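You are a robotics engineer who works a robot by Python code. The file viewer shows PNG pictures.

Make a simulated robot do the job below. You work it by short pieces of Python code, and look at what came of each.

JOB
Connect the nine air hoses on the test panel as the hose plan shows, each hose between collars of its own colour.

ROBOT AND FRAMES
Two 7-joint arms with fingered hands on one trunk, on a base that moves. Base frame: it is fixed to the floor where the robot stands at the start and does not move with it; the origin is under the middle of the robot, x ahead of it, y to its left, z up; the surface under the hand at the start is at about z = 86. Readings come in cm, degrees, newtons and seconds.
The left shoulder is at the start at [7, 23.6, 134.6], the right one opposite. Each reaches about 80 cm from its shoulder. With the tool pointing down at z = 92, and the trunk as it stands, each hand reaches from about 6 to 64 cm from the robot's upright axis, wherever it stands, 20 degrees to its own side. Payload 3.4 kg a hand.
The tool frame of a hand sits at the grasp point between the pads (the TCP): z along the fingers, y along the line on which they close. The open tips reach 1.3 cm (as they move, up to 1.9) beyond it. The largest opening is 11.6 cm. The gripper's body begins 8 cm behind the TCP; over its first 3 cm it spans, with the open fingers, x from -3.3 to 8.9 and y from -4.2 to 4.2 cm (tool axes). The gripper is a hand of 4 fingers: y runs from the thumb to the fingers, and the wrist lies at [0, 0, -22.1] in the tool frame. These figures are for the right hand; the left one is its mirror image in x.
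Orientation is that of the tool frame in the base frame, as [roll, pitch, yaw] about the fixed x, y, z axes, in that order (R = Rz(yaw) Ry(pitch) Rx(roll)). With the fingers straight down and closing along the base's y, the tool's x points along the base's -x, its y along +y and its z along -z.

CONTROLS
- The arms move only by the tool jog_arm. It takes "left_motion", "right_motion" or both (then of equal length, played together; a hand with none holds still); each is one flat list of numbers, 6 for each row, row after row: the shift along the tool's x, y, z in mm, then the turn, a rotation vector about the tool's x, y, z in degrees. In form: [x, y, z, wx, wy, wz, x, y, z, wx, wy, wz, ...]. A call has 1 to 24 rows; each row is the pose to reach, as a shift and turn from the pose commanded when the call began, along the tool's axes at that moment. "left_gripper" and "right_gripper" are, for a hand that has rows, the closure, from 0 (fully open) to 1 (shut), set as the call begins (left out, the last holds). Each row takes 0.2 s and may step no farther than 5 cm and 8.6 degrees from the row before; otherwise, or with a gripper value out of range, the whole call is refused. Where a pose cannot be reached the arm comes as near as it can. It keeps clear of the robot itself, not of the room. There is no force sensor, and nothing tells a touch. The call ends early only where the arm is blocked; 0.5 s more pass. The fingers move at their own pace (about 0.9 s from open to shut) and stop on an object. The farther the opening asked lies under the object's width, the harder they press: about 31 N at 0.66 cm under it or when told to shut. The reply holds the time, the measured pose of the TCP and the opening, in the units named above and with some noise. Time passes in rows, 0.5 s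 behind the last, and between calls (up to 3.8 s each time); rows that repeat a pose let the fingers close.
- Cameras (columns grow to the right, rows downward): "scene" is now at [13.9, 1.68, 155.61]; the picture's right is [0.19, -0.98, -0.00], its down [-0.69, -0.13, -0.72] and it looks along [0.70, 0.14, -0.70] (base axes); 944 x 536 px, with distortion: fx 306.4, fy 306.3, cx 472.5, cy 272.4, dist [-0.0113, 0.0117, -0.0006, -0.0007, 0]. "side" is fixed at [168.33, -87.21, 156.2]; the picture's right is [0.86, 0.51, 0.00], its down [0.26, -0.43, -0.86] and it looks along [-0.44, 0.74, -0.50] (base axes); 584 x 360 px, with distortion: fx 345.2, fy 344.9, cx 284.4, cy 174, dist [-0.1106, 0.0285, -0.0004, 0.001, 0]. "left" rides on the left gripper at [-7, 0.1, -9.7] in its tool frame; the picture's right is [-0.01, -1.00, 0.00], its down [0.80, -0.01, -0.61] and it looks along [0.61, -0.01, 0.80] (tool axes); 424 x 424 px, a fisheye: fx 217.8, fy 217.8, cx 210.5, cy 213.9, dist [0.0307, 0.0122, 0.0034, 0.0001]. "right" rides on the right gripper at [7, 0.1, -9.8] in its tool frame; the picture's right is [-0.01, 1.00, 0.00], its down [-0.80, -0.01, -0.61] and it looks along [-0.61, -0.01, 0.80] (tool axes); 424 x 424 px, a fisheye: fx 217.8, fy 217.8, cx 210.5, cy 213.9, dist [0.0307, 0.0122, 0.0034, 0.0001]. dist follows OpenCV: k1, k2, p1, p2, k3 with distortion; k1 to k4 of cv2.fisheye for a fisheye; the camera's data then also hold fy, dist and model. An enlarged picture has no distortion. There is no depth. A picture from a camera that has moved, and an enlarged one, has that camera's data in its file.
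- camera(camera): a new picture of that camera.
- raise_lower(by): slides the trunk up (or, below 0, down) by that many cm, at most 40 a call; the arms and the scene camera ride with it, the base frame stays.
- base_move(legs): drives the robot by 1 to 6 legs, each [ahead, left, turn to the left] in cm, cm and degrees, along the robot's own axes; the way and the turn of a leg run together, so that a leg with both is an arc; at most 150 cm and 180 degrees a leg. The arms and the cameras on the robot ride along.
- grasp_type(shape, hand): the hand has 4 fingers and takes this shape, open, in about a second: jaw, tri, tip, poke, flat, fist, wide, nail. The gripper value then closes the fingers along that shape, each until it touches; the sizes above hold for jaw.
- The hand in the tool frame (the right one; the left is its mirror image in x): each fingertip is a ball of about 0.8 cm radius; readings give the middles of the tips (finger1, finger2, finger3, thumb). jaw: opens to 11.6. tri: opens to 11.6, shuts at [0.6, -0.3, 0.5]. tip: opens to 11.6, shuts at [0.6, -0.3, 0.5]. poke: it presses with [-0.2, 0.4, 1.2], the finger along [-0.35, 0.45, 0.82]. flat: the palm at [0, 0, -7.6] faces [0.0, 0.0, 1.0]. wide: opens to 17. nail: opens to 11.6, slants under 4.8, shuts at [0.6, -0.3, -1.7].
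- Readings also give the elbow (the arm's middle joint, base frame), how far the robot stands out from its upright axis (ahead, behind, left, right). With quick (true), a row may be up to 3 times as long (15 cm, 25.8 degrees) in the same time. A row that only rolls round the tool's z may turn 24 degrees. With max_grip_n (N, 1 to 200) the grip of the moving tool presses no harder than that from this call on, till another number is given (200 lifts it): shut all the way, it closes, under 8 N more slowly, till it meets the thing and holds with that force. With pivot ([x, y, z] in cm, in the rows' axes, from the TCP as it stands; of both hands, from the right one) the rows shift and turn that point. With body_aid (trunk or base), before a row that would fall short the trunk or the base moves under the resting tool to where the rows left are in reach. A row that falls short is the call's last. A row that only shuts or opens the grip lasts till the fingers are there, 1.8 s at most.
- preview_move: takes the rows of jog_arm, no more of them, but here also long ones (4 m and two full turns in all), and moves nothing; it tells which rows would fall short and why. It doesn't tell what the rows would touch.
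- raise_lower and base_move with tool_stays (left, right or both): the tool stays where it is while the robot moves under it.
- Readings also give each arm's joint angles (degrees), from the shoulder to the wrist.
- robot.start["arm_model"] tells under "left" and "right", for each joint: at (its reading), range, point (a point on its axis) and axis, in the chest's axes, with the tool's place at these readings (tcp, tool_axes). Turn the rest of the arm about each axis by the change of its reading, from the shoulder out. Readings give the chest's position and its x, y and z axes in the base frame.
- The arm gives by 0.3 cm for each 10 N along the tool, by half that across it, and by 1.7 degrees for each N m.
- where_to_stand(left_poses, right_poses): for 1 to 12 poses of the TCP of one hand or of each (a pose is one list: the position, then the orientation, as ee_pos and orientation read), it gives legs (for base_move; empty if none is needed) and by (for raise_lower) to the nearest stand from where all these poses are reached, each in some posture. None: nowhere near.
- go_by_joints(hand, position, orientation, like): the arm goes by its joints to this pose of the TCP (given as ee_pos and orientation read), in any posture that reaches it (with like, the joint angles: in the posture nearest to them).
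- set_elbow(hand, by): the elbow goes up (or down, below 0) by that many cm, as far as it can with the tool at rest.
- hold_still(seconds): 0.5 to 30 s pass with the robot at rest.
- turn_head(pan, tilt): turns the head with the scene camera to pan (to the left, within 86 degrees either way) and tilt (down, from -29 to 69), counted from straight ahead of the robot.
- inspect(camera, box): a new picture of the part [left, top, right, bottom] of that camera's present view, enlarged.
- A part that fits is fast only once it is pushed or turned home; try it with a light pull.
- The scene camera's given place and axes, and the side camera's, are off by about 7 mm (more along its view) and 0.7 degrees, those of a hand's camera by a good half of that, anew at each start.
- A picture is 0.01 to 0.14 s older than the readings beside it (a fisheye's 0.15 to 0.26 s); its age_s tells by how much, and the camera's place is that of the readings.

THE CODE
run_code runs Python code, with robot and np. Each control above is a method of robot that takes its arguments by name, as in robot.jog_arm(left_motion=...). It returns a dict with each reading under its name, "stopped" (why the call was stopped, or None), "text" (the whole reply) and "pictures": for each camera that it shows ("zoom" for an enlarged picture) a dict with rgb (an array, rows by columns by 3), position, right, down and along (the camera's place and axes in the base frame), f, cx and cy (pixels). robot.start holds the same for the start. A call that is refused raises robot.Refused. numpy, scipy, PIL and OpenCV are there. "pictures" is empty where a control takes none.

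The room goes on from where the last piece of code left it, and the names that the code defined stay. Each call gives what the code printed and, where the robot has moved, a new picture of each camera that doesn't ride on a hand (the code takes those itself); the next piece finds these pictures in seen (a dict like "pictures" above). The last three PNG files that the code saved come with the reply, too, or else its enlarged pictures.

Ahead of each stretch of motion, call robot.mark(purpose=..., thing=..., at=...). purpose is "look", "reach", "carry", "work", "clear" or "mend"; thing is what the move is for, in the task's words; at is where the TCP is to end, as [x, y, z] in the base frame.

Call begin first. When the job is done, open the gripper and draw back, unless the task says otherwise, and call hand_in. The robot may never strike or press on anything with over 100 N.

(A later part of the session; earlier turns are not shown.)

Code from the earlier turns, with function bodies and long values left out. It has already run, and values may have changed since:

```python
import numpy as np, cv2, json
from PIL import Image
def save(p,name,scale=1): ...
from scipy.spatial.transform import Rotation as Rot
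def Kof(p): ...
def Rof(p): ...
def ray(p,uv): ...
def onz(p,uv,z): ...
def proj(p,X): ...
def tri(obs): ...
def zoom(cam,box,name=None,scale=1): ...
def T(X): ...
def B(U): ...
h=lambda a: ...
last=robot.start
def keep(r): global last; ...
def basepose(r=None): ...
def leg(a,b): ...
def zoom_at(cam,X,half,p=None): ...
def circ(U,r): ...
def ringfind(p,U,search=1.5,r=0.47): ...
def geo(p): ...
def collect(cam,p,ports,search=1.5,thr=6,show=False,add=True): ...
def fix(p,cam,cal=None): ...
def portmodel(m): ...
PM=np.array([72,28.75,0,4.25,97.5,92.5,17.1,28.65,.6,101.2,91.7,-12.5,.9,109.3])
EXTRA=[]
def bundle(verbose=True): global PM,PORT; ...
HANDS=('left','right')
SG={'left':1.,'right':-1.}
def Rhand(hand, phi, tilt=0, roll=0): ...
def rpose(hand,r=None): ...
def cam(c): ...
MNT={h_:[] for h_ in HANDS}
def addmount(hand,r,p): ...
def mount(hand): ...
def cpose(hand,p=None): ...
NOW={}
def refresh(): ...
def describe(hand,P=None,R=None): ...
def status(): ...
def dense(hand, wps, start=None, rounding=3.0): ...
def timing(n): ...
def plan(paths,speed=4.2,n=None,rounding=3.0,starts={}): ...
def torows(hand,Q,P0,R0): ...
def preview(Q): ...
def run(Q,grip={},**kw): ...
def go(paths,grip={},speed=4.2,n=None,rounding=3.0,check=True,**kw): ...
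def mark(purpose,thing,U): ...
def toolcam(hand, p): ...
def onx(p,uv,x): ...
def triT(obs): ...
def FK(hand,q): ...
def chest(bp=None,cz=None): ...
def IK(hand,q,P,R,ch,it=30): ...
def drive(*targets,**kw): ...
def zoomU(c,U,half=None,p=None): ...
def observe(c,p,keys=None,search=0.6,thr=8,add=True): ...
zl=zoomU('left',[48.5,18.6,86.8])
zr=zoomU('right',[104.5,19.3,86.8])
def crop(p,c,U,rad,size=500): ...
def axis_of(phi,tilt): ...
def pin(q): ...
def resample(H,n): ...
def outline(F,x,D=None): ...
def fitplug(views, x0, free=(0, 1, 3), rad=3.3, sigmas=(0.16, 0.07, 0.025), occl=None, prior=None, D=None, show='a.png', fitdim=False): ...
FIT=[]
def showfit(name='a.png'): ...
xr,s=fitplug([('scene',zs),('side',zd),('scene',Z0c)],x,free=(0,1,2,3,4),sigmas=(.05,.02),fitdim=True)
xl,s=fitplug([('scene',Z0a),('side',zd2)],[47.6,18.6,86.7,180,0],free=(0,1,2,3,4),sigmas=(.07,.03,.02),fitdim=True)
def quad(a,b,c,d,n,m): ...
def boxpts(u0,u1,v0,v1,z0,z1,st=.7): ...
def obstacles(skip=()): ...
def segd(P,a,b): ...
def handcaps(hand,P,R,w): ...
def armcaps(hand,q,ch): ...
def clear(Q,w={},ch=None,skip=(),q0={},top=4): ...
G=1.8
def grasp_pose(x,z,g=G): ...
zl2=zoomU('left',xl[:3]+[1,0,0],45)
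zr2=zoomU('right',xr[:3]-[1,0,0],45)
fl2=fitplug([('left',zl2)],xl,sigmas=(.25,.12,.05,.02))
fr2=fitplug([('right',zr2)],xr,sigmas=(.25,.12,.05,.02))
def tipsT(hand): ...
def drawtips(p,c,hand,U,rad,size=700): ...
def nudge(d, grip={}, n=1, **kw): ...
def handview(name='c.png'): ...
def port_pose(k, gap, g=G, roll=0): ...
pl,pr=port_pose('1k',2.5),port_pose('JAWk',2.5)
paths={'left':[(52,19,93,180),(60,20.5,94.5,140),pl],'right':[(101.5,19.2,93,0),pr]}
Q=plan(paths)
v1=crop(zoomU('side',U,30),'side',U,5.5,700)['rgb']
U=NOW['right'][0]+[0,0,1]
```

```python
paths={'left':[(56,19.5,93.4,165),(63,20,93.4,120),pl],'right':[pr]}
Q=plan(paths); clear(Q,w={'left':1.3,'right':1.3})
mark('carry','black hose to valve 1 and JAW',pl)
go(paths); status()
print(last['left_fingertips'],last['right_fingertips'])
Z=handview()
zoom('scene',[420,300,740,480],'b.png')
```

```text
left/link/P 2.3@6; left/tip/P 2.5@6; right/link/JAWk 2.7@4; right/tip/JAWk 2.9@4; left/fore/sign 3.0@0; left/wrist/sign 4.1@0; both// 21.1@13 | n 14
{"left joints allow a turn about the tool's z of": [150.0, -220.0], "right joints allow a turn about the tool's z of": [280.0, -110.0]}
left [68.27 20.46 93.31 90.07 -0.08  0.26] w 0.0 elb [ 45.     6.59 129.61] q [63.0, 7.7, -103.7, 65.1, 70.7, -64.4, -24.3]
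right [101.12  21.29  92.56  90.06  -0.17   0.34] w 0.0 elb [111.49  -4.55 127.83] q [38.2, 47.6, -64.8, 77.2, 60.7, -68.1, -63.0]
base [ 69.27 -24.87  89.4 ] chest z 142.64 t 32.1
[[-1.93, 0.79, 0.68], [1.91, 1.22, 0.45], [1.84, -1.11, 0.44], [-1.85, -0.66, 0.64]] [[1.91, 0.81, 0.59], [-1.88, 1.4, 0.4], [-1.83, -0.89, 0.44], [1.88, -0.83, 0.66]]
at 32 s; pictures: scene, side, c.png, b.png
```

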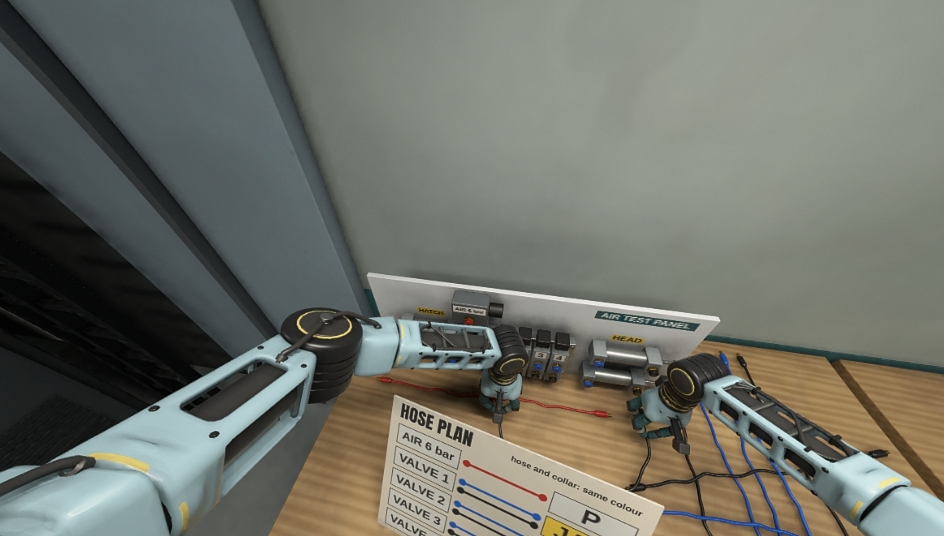

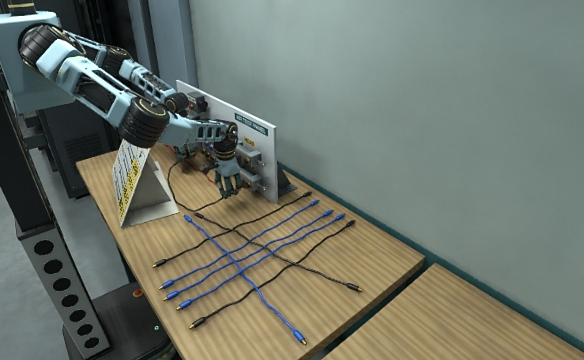

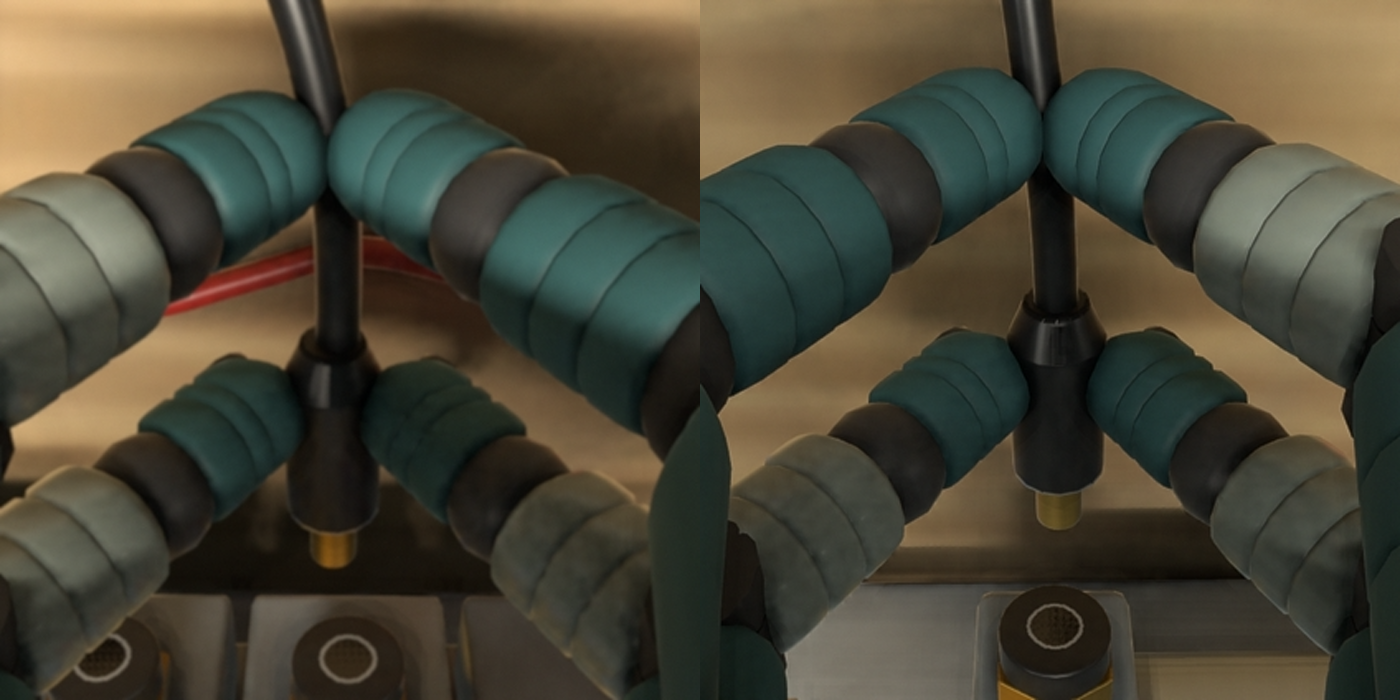

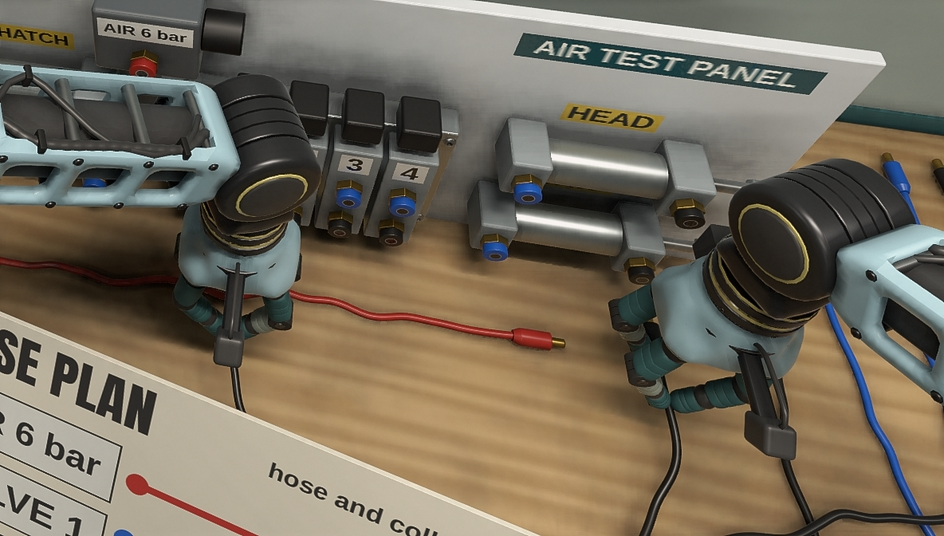

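```python
def camzoom(h_,U,half=36): return zoomU(h_,U,half)
HZ={}
for h_,keys in (('left',['1k','2k']),('right',['JAWk','JAWb'])):
    for k in keys:
        z=camzoom(h_,PORT[k]); HZ[k]=z; print(h_,observe(h_,z,[k],search=.8,thr=5))
# fingertips (from the earlier free-air pictures) and bench plugs as known points
tipuv={'left':{(-1.9,1):(634,262),(-1.9,-1):(187,257),(1.9,1):(592,563),(1.9,-1):(222,560)}}
EXTRA.clear()
for h_,x,views in (('left',xl,[(zl,None),(zl2,fl2[0])]),('right',xr,[(zr,None),(zr2,fr2[0])])):
    for z,f in views:
        if f is None: f=fitplug([(h_,z)],x)[0]
        for s in (1.2,-2.0):
            uv=proj(z,B(f[:3]+s*axis_of(f[3],f[4]))); X=x[:3]+s*axis_of(x[3],x[4])
            EXTRA.append((h_,geo(z),X,uv,0.12*z['f']/np.linalg.norm(B(X)-z['position'])))
FIT.clear()
e=bundle()
zoom('side',[110,120,290,240],'b.png',2)
Image.fromarray(np.hstack([cv2.resize(z['rgb'],(400,400)) for z in HZ.values()])).save('c.png')
```

```text
left {'1k': ([0.15, 0.21], 30)}
left {'2k': ([0.13, 0.2], 20)}
right {'JAWk': ([0.11, -0.3], 24)}
right {}
PM [ 72.4   27.68   0.2    4.21  97.81  92.79  17.04  28.56   0.61 101.52  91.98 -12.52   1.   109.65]
{'scene': array([ 0.44, -0.67,  0.2 , -0.06, -0.13, -0.33]), 'side': array([-0.14,  0.36, -0.43,  0.06,  0.38,  0.06]), 'left': array([-0.13, -0.1 ,  0.12,  0.24, -0.11, -0.41]), 'right': array([-0.08,  0.37,  0.03,  0.1 ,  0.1 ,  0.09])}
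scene 79 median 0.008 max 0.023
side 35 median 0.014 max 0.024
left 2 median 0.035 max 0.037
right 1 median 0.008 max 0.008
at 32 s; pictures: b.png, c.png
```

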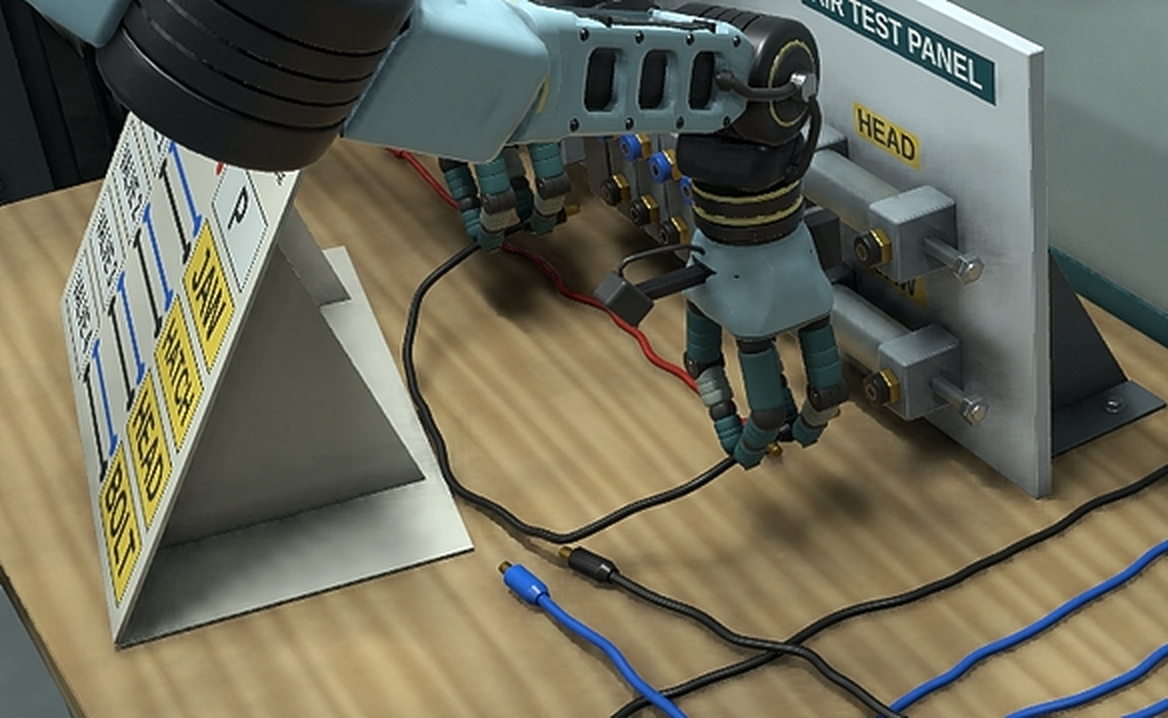

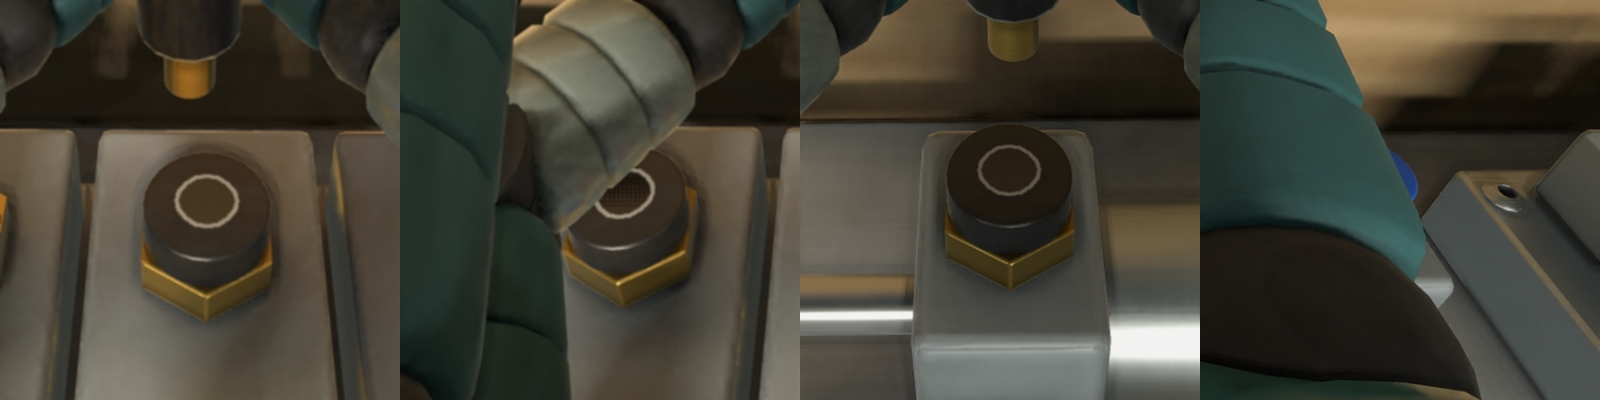

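```python
def fingerballs(hand):
    P,R=NOW[hand]; out=[]
    for t in last[hand+'_fingertips']:
        sy=np.sign(t[1]); yt=abs(t[1]); base=np.array([3.,-7.3]); dv=np.array([yt,.6])-base; d=np.linalg.norm(dv); e=dv/d; a=(5.2**2-4.4**2+d*d)/(2*d); kn=base+a*e+np.sqrt(max(5.2**2-a*a,0))*np.array([e[1],-e[0]])
        for s in np.linspace(0,1,9):
            y,z=np.array([yt,.6])*(1-s)+kn*s; out.append((P+R@np.array([t[0],sy*y,z]),.9))
            y,z=base*(1-s)+kn*s; out.append((P+R@np.array([t[0],sy*y,z]),1.15))
    return out
def plug_guess(hand,inh=None):
    P,R=NOW[hand]; s,a=inh or (np.array([SG[hand]*(G+1.9),0,.75]),np.array([SG[hand],0,0]))
    a=R@a; return np.r_[P+R@s,np.degrees(np.arctan2(a[1],a[0])),np.degrees(np.arcsin(a[2]))]
def inhand(hand,x):
    P,R=NOW[hand]; return R.T@(x[:3]-P),R.T@axis_of(x[3],x[4])
refresh()
INH={};XP={}
for h_ in HANDS:
    x0=plug_guess(h_); zh=zoomU(h_,x0[:3]-.5*axis_of(x0[3],x0[4]),40); zsd=zoomU('side',x0[:3])
    x,s=fitplug([(h_,zh)],x0,free=(0,1,3),occl=fingerballs(h_),sigmas=(.1,.05,.02),rad=2.8); FIT.pop(); print(h_,'hand only',x,s)
    x,s=fitplug([(h_,zh),('side',zsd)],x,free=(0,1,2,3,4),occl=fingerballs(h_),sigmas=(.06,.03,.02),rad=2.8); print(x,s,inhand(h_,x))
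    XP[h_]=x
showfit()
```

```text
left hand only [68.49 24.21 92.52 89.94 -0.08] 0.34
[68.49 24.22 92.49 89.72  0.42] 0.24 (array([3.77, 0.26, 0.78]), array([ 1.  ,  0.01, -0.01]))
right hand only [100.92  24.77  91.79  90.65  -0.17] 0.31
[100.92  24.97  91.6   90.59  -0.26] 0.18 (array([-3.7 ,  0.19,  0.94]), array([-1.  ,  0.01,  0.  ]))
at 32 s; pictures: a.png
```

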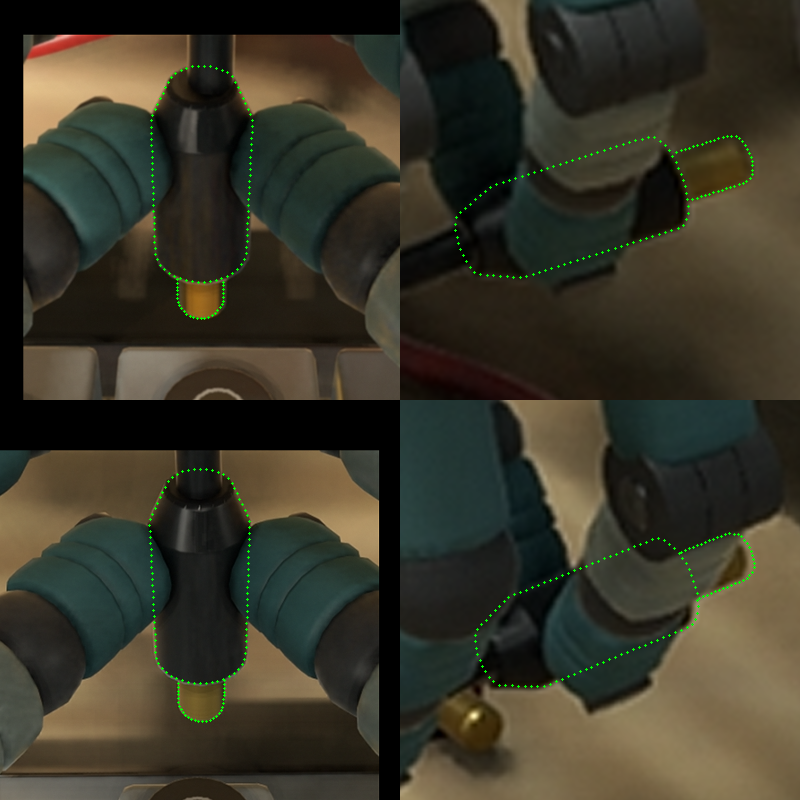

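```python
XP['right'][1:3]=[24.88,91.69]
for h_ in HANDS: INH[h_]=inhand(h_,XP[h_])
def nax(): return axis_of(90+PM[2],0)
def tip_err(hand,k):
    x=plug_guess(hand,INH[hand]); tip=x[:3]+1.2*axis_of(x[3],x[4]); return tip-PORT[k],x[3]-90-PM[2],x[4]
def align(targets,gap,n=2,**kw):
    d={}
    for h_,k in targets.items():
        e,dy,dt=tip_err(h_,k); d[h_]=-e-gap*nax()
    return nudge(d,n=n,**kw)
TG={'left':'1k','right':'JAWk'}
mark('work','black hose into valve 1 and JAW',port_pose('1k',-1.2))
align(TG,0.4,n=3)
for h_,k in TG.items(): print(h_,tip_err(h_,k))
def look_tip(TG,name='c.png',side=True):
    rows=[]
    for h_,k in TG.items():
        x=plug_guess(h_,INH[h_]); ims=[]
        for c in (h_,'side') if side else (h_,):
            U=PORT[k]-nax()*.9; v=crop(zoomU(c,U,36 if c!='side' else None),c,U,2.6,520); F=pin(fix(v,c)); im=v['rgb']
            P,N,w=outline(F,x)
            for p_,w_ in zip(P[::2],w[::2]):
                if w_>.3: cv2.circle(im,(int(round(p_[0])),int(round(p_[1]))),1,(0,255,0),-1)
            for p_ in F(T(circ(PORT[k],.47)))[::3]: cv2.circle(im,(int(round(p_[0])),int(round(p_[1]))),1,(255,0,255),-1)
            ims.append(im)
        rows.append(np.hstack(ims))
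    Image.fromarray(np.vstack(rows)).save(name)
look_tip(TG)
```

```text
left (array([-0.06, -0.42, -0.05]), np.float64(-0.43622906158428243), np.float64(0.44942111928414963))
right (array([-0.07, -0.55,  0.01]), np.float64(0.3346713960371829), np.float64(0.04730549567459737))
at 34 s; pictures: scene, side, c.png
```

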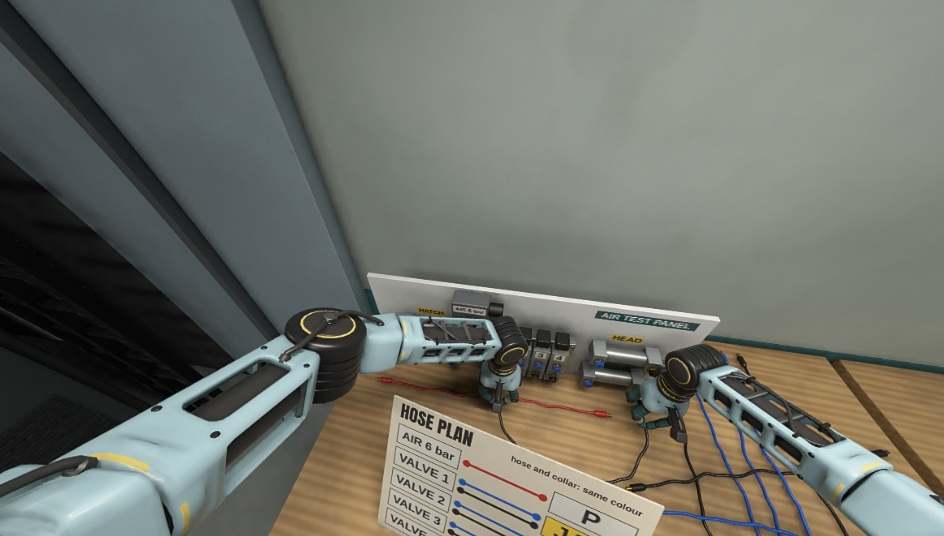

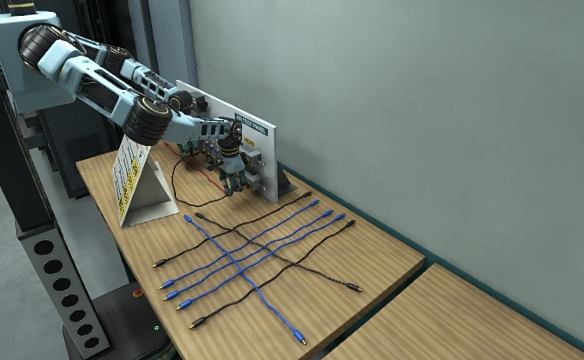

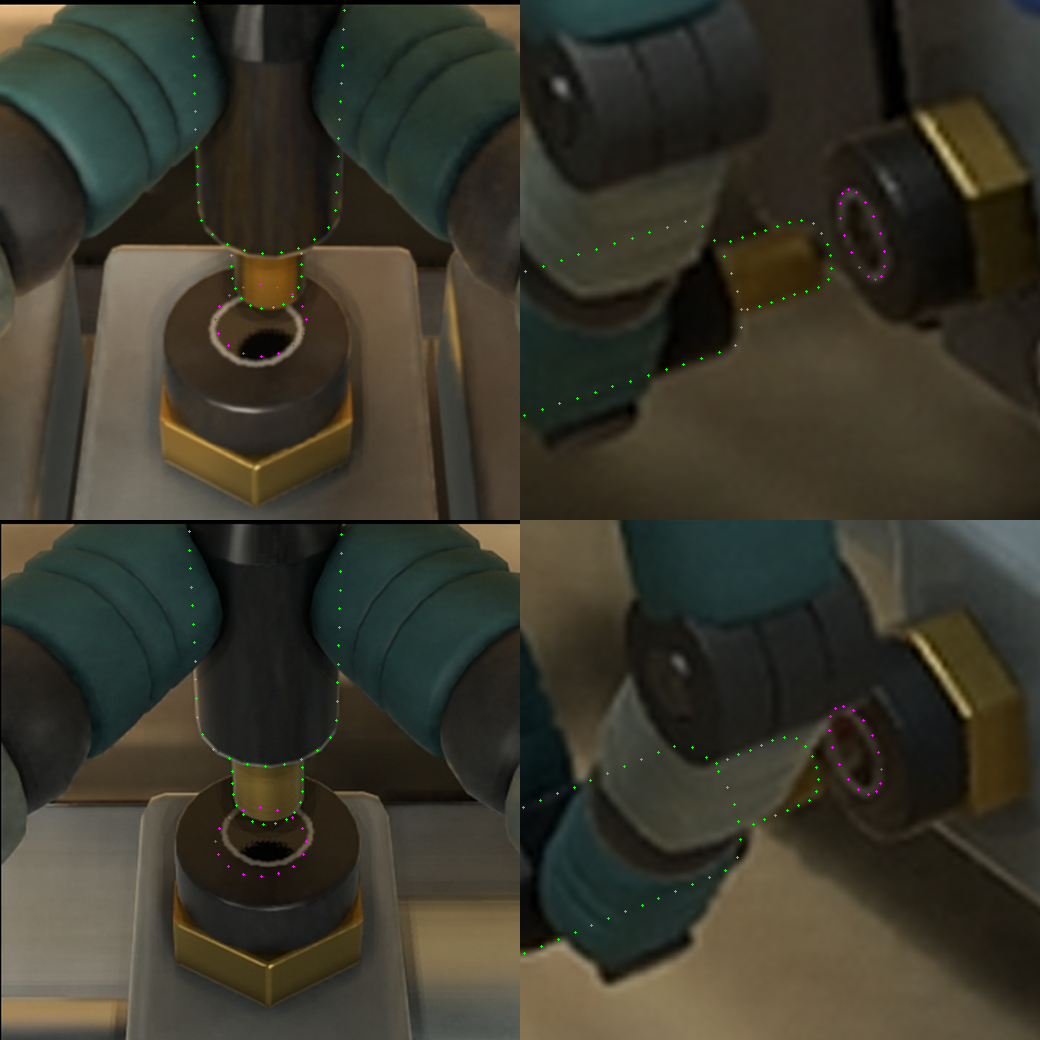

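```python
refresh()
for h_,k in TG.items():
    z=zoomU(h_,PORT[k]-nax()*.9,36); print(h_,observe(h_,z,[k],search=.5,thr=5,add=False),tip_err(h_,k),describe(h_),T(last[h_+'_ee_pos']))
for h_ in HANDS: print(np.array(MNT[h_])[:,:3].T, np.array(MNT[h_])[:,:3].std(0))
look_tip(TG)
```

```text
left {'1k': ([-0.04, 0.11], 25)} (array([-0.05, -0.44, -0.05]), np.float64(-0.43134248255820473), np.float64(0.4465646963836519)) [67.89 22.26 93.52 90.13 -0.06  0.26] [67.94 22.04 93.49]
right {'JAWk': ([0.07, -0.12], 18)} (array([-0.07, -0.54,  0.01]), np.float64(0.32881458289218124), np.float64(0.0572297744313224)) [101.09  23.03  92.83  89.99   0.15  -0.14] [101.14  23.05  92.88]
[[-6.99 -7.2  -7.01 -6.94 -7.06 -6.95 -6.98 -6.83 -6.98 -7.   -6.92 -6.98 -6.89 -6.88 -6.72 -6.72]
 [ 0.21 -0.07  0.12  0.14  0.02  0.16  0.15  0.29  0.19  0.19  0.08  0.21 -0.07 -0.12  0.05  0.05]
 [-9.88 -9.73 -9.79 -9.86 -9.76 -9.6  -9.74 -9.76 -9.74 -9.72 -9.96 -9.85 -9.81 -9.77 -9.81 -9.81]] [0.11 0.11 0.08]
[[ 7.01  7.05  6.94  7.1   6.89  6.91  6.98  7.18  7.01  6.85  6.85  6.98  6.86  6.86  6.96  6.96]
 [ 0.11 -0.    0.    0.06  0.22  0.21  0.08  0.16  0.17  0.22  0.1   0.07  0.05  0.06  0.17  0.17]
 [-9.84 -9.73 -9.66 -9.65 -9.53 -9.53 -9.75 -9.71 -9.7  -9.64 -9.71 -9.65 -9.78 -9.78 -9.66 -9.66]] [0.09 0.07 0.08]
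at 34 s; pictures: c.png
```

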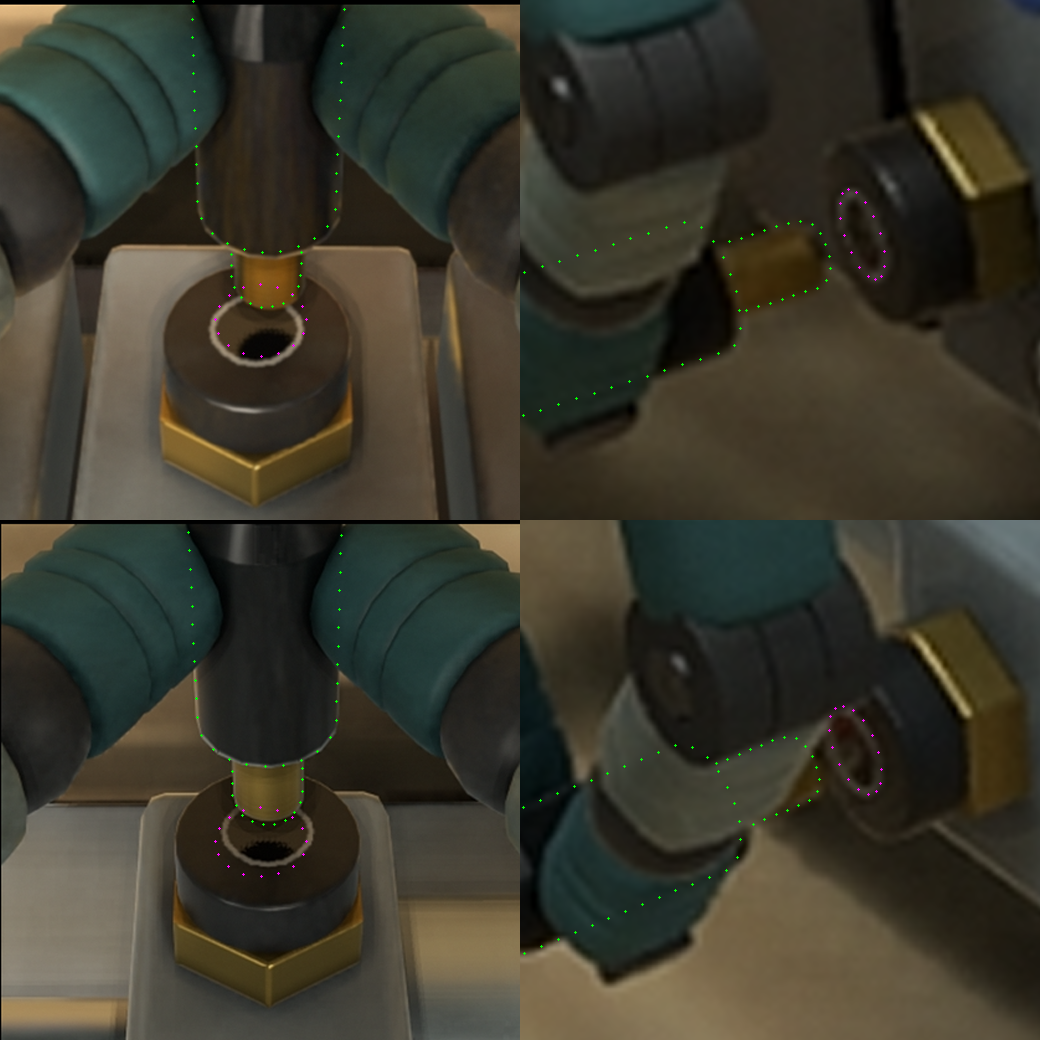

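```python
def refresh():
    for h_ in HANDS:
        p=cam(h_)
        if LASTM.get(h_)!=last['time_s']: addmount(h_,last,p); LASTM[h_]=last['time_s']
        P,R=cpose(h_,p); P2,R2=rpose(h_)
        NOW[h_+'pic']=p; NOW[h_+'c']=(P,R)
        NOW[h_]=((P+P2)/2,Rot.from_matrix([R,R2]).mean().as_matrix())
LASTM={}
def measure(h_,k,free=(0,1,3),ring=True):
    # plug tip minus port centre, from one hand-camera picture
    P,R=NOW[h_+'c']; s,a=INH[h_]; a=R@a; x0=np.r_[P+R@s,np.degrees(np.arctan2(a[1],a[0])),np.degrees(np.arcsin(a[2]))]
    z=zoomU(h_,x0[:3]+.2*a,44)
    x,sc=fitplug([(h_,z)],x0,free=free,occl=fingerballs(h_),sigmas=(.07,.04,.02),rad=2.8)
    INH[h_]=(R.T@(x[:3]-P),R.T@axis_of(x[3],x[4]))
    q=fix(z,h_); tip=x[:3]+1.2*axis_of(x[3],x[4])+(NOW[h_][0]-P); off=None
    if ring:
        r=ringfind(q,PORT[k],.45)
        if r and r[1]>8:
            d=T(ray(q,r[0])); o=T(q['position'])+(NOW[h_][0]-P); off=(o+d*((PORT[k]-o)@d))-PORT[k]; tip=tip-off
    e=tip-PORT[k]
    print(h_,k,'err',e,'yaw %.1f tilt %.1f'%(x[3]-90-PM[2],x[4]),'fit',sc,'ring',off if off is None else (off.round(2),round(r[1])),'inhand',INH[h_][0])
    return e
def push(E,over=.3,**kw):
    d={}
    for h_,e in E.items():
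        n=nax(); gap=-e@n; lat=-(e+gap*n); tot=gap+1.2+over
        s=[max(0,gap-.25),gap+.1,gap+.5,gap+.9,gap+1.2+over*.5,tot,tot]
        d[h_]=[lat+t*n for t in s]
    return nudge(d,**kw)
refresh()
E={h_:measure(h_,k) for h_,k in TG.items()}; FIT.clear()
B4={h_:NOW[h_][0].copy() for h_ in HANDS}
push(E); status(); print(last['left_fingertips'],last['right_fingertips'])
for h_,k in TG.items(): print(NOW[h_][0]-B4[h_],tip_err(h_,k))
look_tip(TG)
```

```text
left 1k err [-0.1  -0.52 -0.08] yaw -0.3 tilt 0.4 fit 0.31 ring (array([0.07, 0.01, 0.02]), 25) inhand [3.82 0.25 0.78]
right JAWk err [-0.01 -0.51  0.1 ] yaw 0.2 tilt 0.1 fit 0.31 ring (array([-0.04, -0.06, -0.06]), 18) inhand [-3.57  0.2   0.85]
left [68.07 23.99 93.69 90.19 -0.01  0.22] w 0.0 elb [ 47.     6.52 129.6 ] q [62.7, 3.1, -100.7, 52.4, 74.0, -64.7, -33.9]
right [101.05  24.73  92.91  89.98  -0.15  -0.05] w 0.0 elb [108.75  -2.02 127.12] q [42.7, 41.0, -64.3, 66.1, 61.1, -69.5, -68.1]
base [ 69.28 -24.86  89.4 ] chest z 142.71 t 36.3
[[-1.84, 0.66, 0.5], [1.89, 0.47, 0.15], [1.92, -0.46, 0.19], [-1.86, -0.4, 0.42]] [[1.91, 0.81, 0.59], [-1.88, 1.4, 0.4], [-1.83, -0.89, 0.44], [1.88, -0.83, 0.66]]
[0.15 1.85 0.19] (array([0.11, 1.35, 0.13]), np.float64(-0.23012316981065065), np.float64(0.4939614286989242))
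[-0.07  1.69  0.06] (array([-0.12,  1.11,  0.07]), np.float64(0.2316807781328861), np.float64(-0.2470995470870577))
at 36 s; pictures: scene, side, c.png
```

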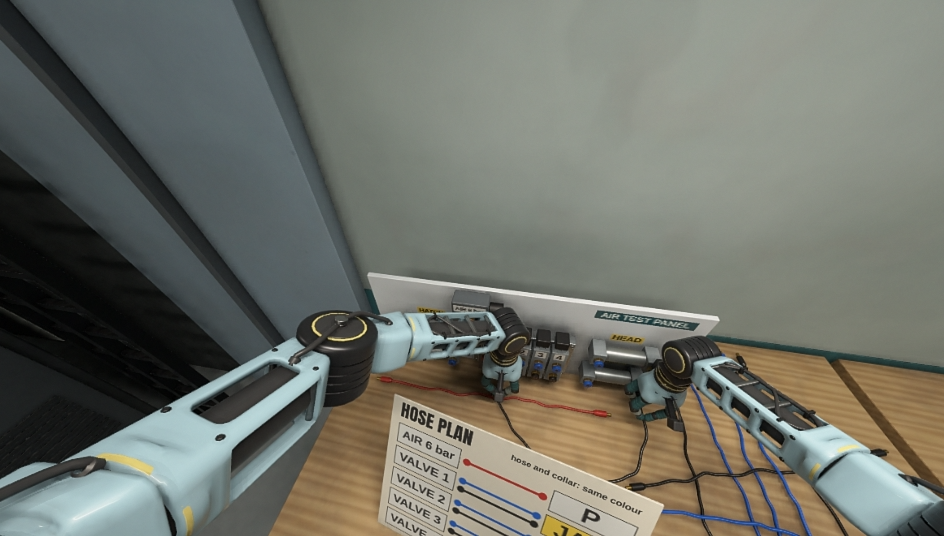

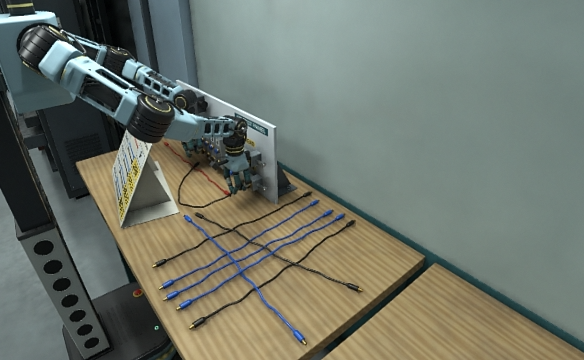

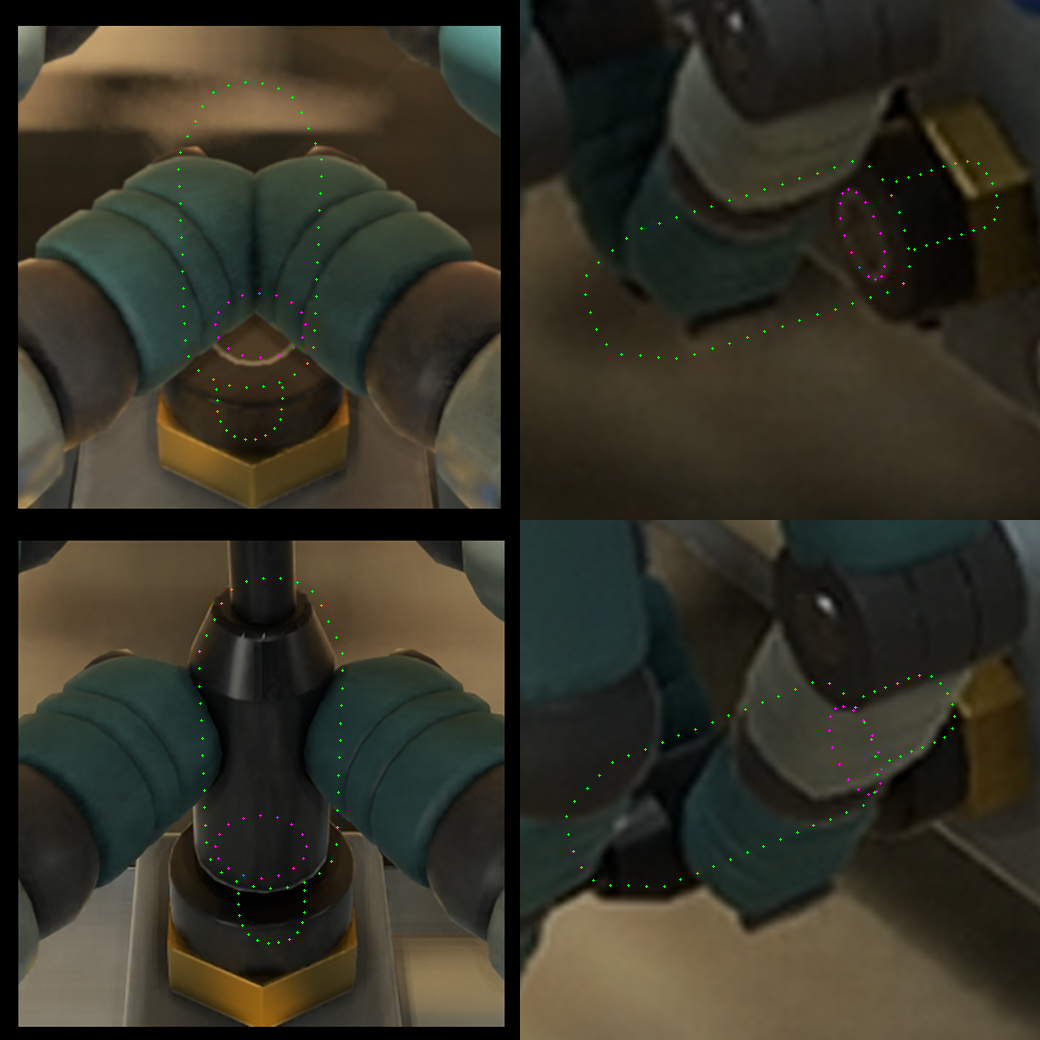

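```python
zoom('side',[140,125,260,215],'a.png',2)
zoom('scene',[440,340,700,490],'b.png')
save(cam('left'),'c.png',2)
```

```text
at 36 s; pictures: a.png, b.png, c.png
```

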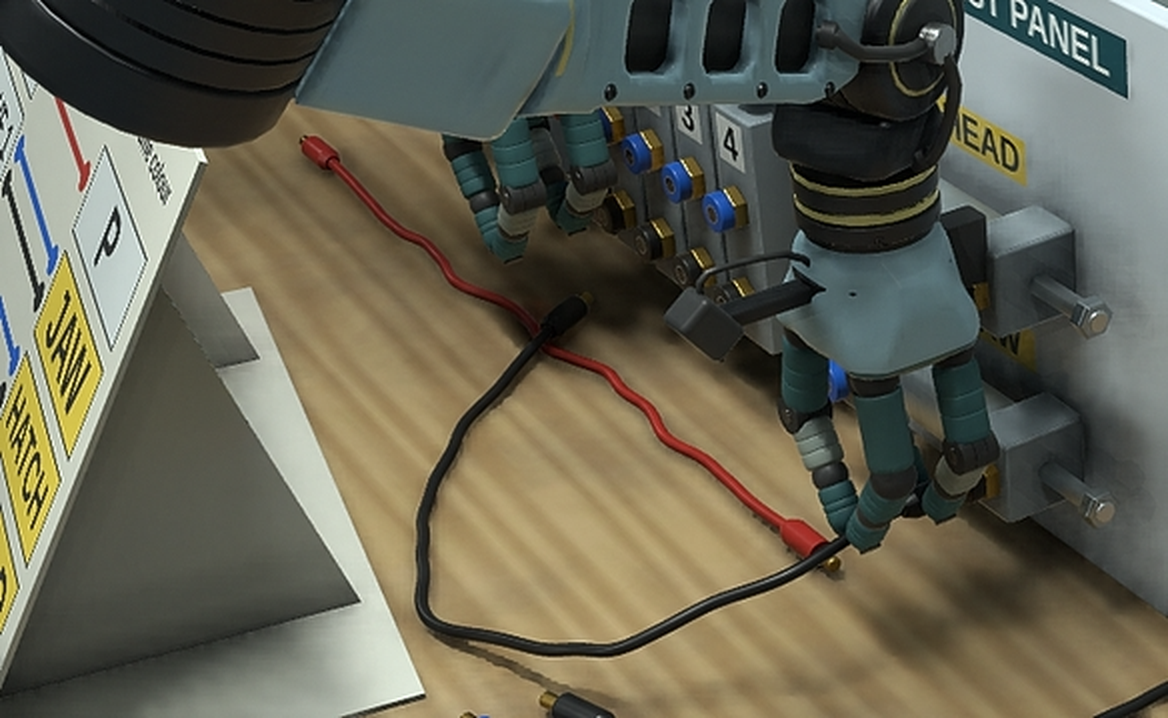

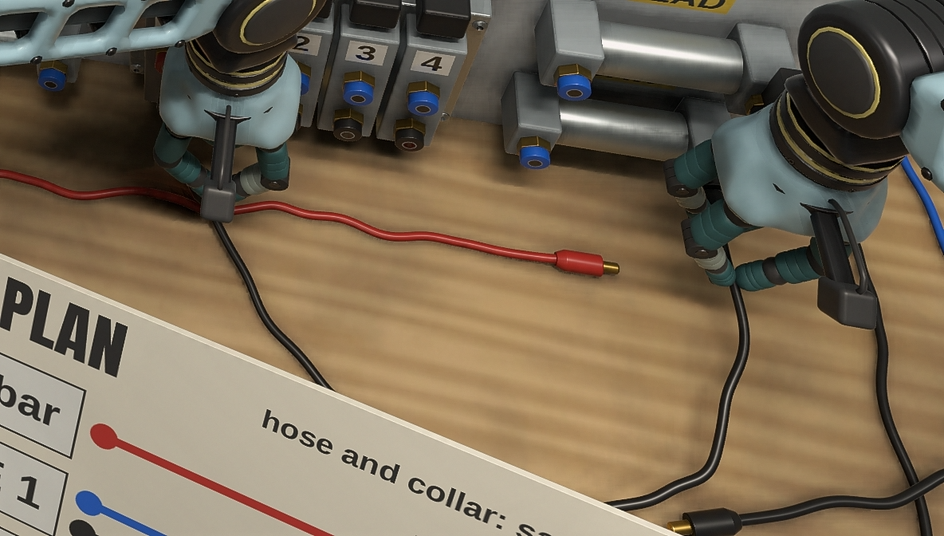

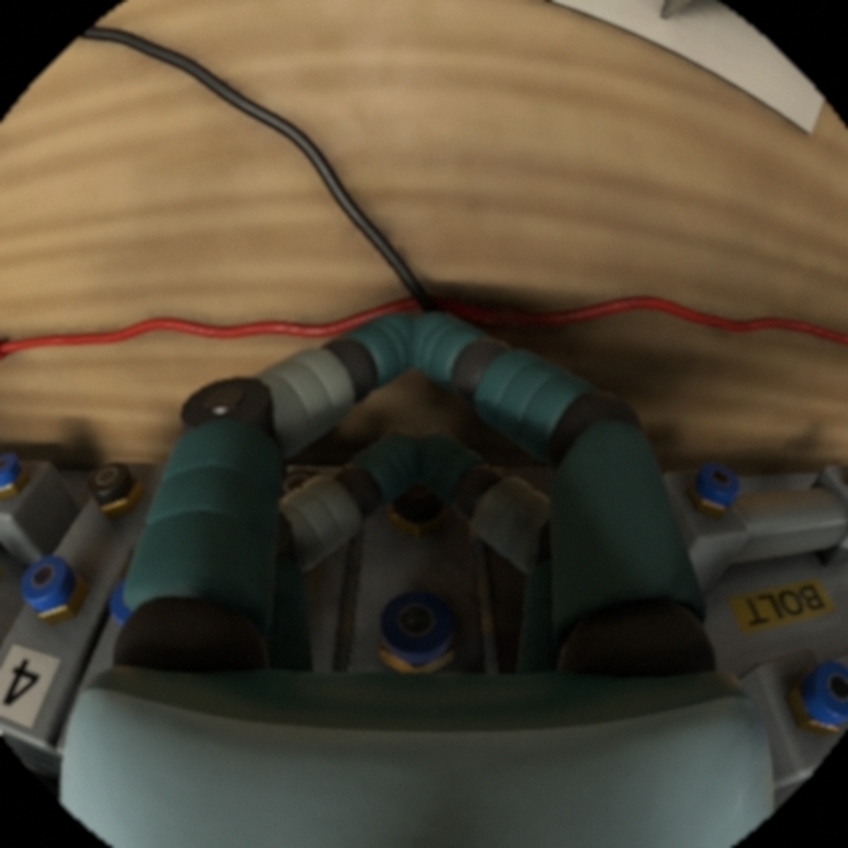

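```python
refresh()
zsd=zoomU('side',[67,26,87]); q=fix(zsd,'side')
za=zoom('side',[140,125,260,215]); qa=fix(za,'side')
print(T(onz(qa,[h((592,297)),h((581,303)),h((545,331))],86.8)))
a,b=T(onz(qa,[h((581,303)),h((545,331))],86.8)); 
xd,s=fitplug([('side',zsd)],[a[0],a[1],86.75,np.degrees(np.arctan2(*(a-b)[[1,0]])),-3],sigmas=(.12,.06,.03)); print(xd,s)
e=measure('right','JAWk',ring=False)
showfit()
def seat(hand,k,name='c.png'):
    U=PORT[k]-nax()*.6; v=crop(zoomU(hand,U,36),hand,U,2.0,600); Image.fromarray(v['rgb']).save(name); return v
v0=seat('right','JAWk')
```

```text
[[65.32 27.68 86.8 ]
 [65.57 26.9  86.8 ]
 [67.22 23.98 86.8 ]]
[ 65.71  26.54  86.75 125.12  -3.  ] 0.29
right JAWk err [-0.08  1.13  0.07] yaw 0.7 tilt -0.2 fit 0.24 ring None inhand [-3.58  0.16  0.85]
at 36 s; pictures: a.png, c.png
```

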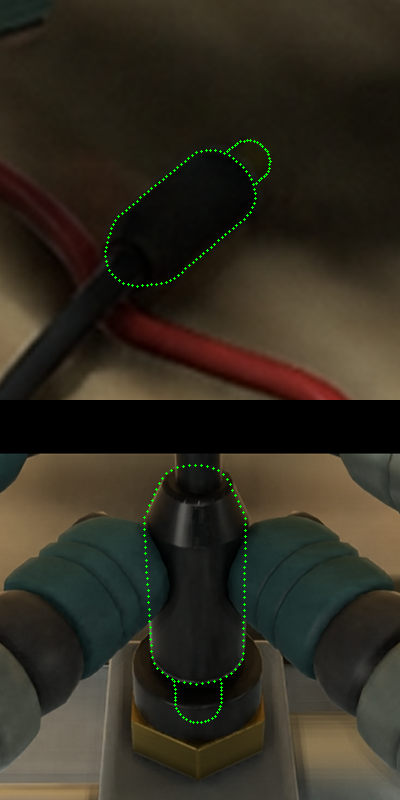

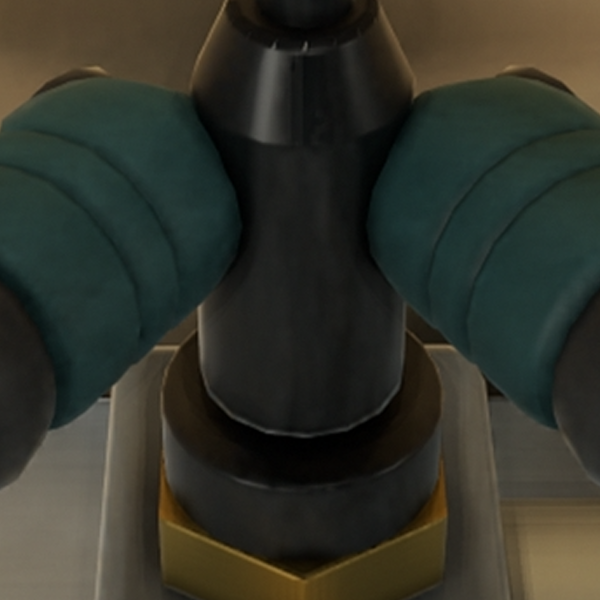

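```python
mark('mend','black hose, dropped plug',(69.5,20.5,92))
P0=NOW['right'][0].copy()
n=nax(); 
ql=plan({'left':[(69.3,20.6,92.6,118)]},n=6)['left']; clear({'left':ql},w={'left':2.4})
dl=[np.r_[q[:3]-NOW['left'][0],0,0,q[3]-describe('left')[3]] for q in ql]
nudge({'left':dl,'right':[-n*t for t in (.2,.35,.5,.6,.6,.6)]},grip={'left':.8})
print(NOW['right'][0]-P0); status(); print(last['left_fingertips'],last['right_fingertips'])
v1=seat('right','JAWk'); Image.fromarray(np.hstack([v0['rgb'],v1['rgb']])).save('c.png')
zoom('left',[110,90,310,290],'b.png',2)
```

```text
left/link/2b 0.8@0; left/link/P 1.2@0; left/tip/2b 1.2@0; left/tip/2k 1.2@0; left/fore/sign 5.9@5; left/link/sign 8.5@5; both// 20.0@5 | n 6
[ 0.02 -0.07 -0.07]
left [ 69.22  20.7   92.58 118.16   0.01   0.37] w 2.28 elb [ 46.34   6.25 128.8 ] q [61.1, 5.1, -101.9, 60.8, 69.7, -64.8, 2.0]
right [101.07  24.66  92.84  90.07   0.21   0.  ] w 0.0 elb [109.74  -2.6  127.33] q [42.0, 42.3, -64.1, 68.4, 60.9, -69.2, -67.1]
base [ 69.28 -24.85  89.4 ] chest z 142.52 t 38.0
[[-2.01, 2.0, 0.42], [1.89, 1.88, 0.41], [1.88, -1.95, 0.45], [-1.91, -1.87, 0.44]] [[1.91, 0.81, 0.59], [-1.92, 1.34, 0.52], [-1.83, -0.89, 0.44], [1.88, -0.83, 0.66]]
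at 38 s; pictures: scene, side, c.png, b.png
```

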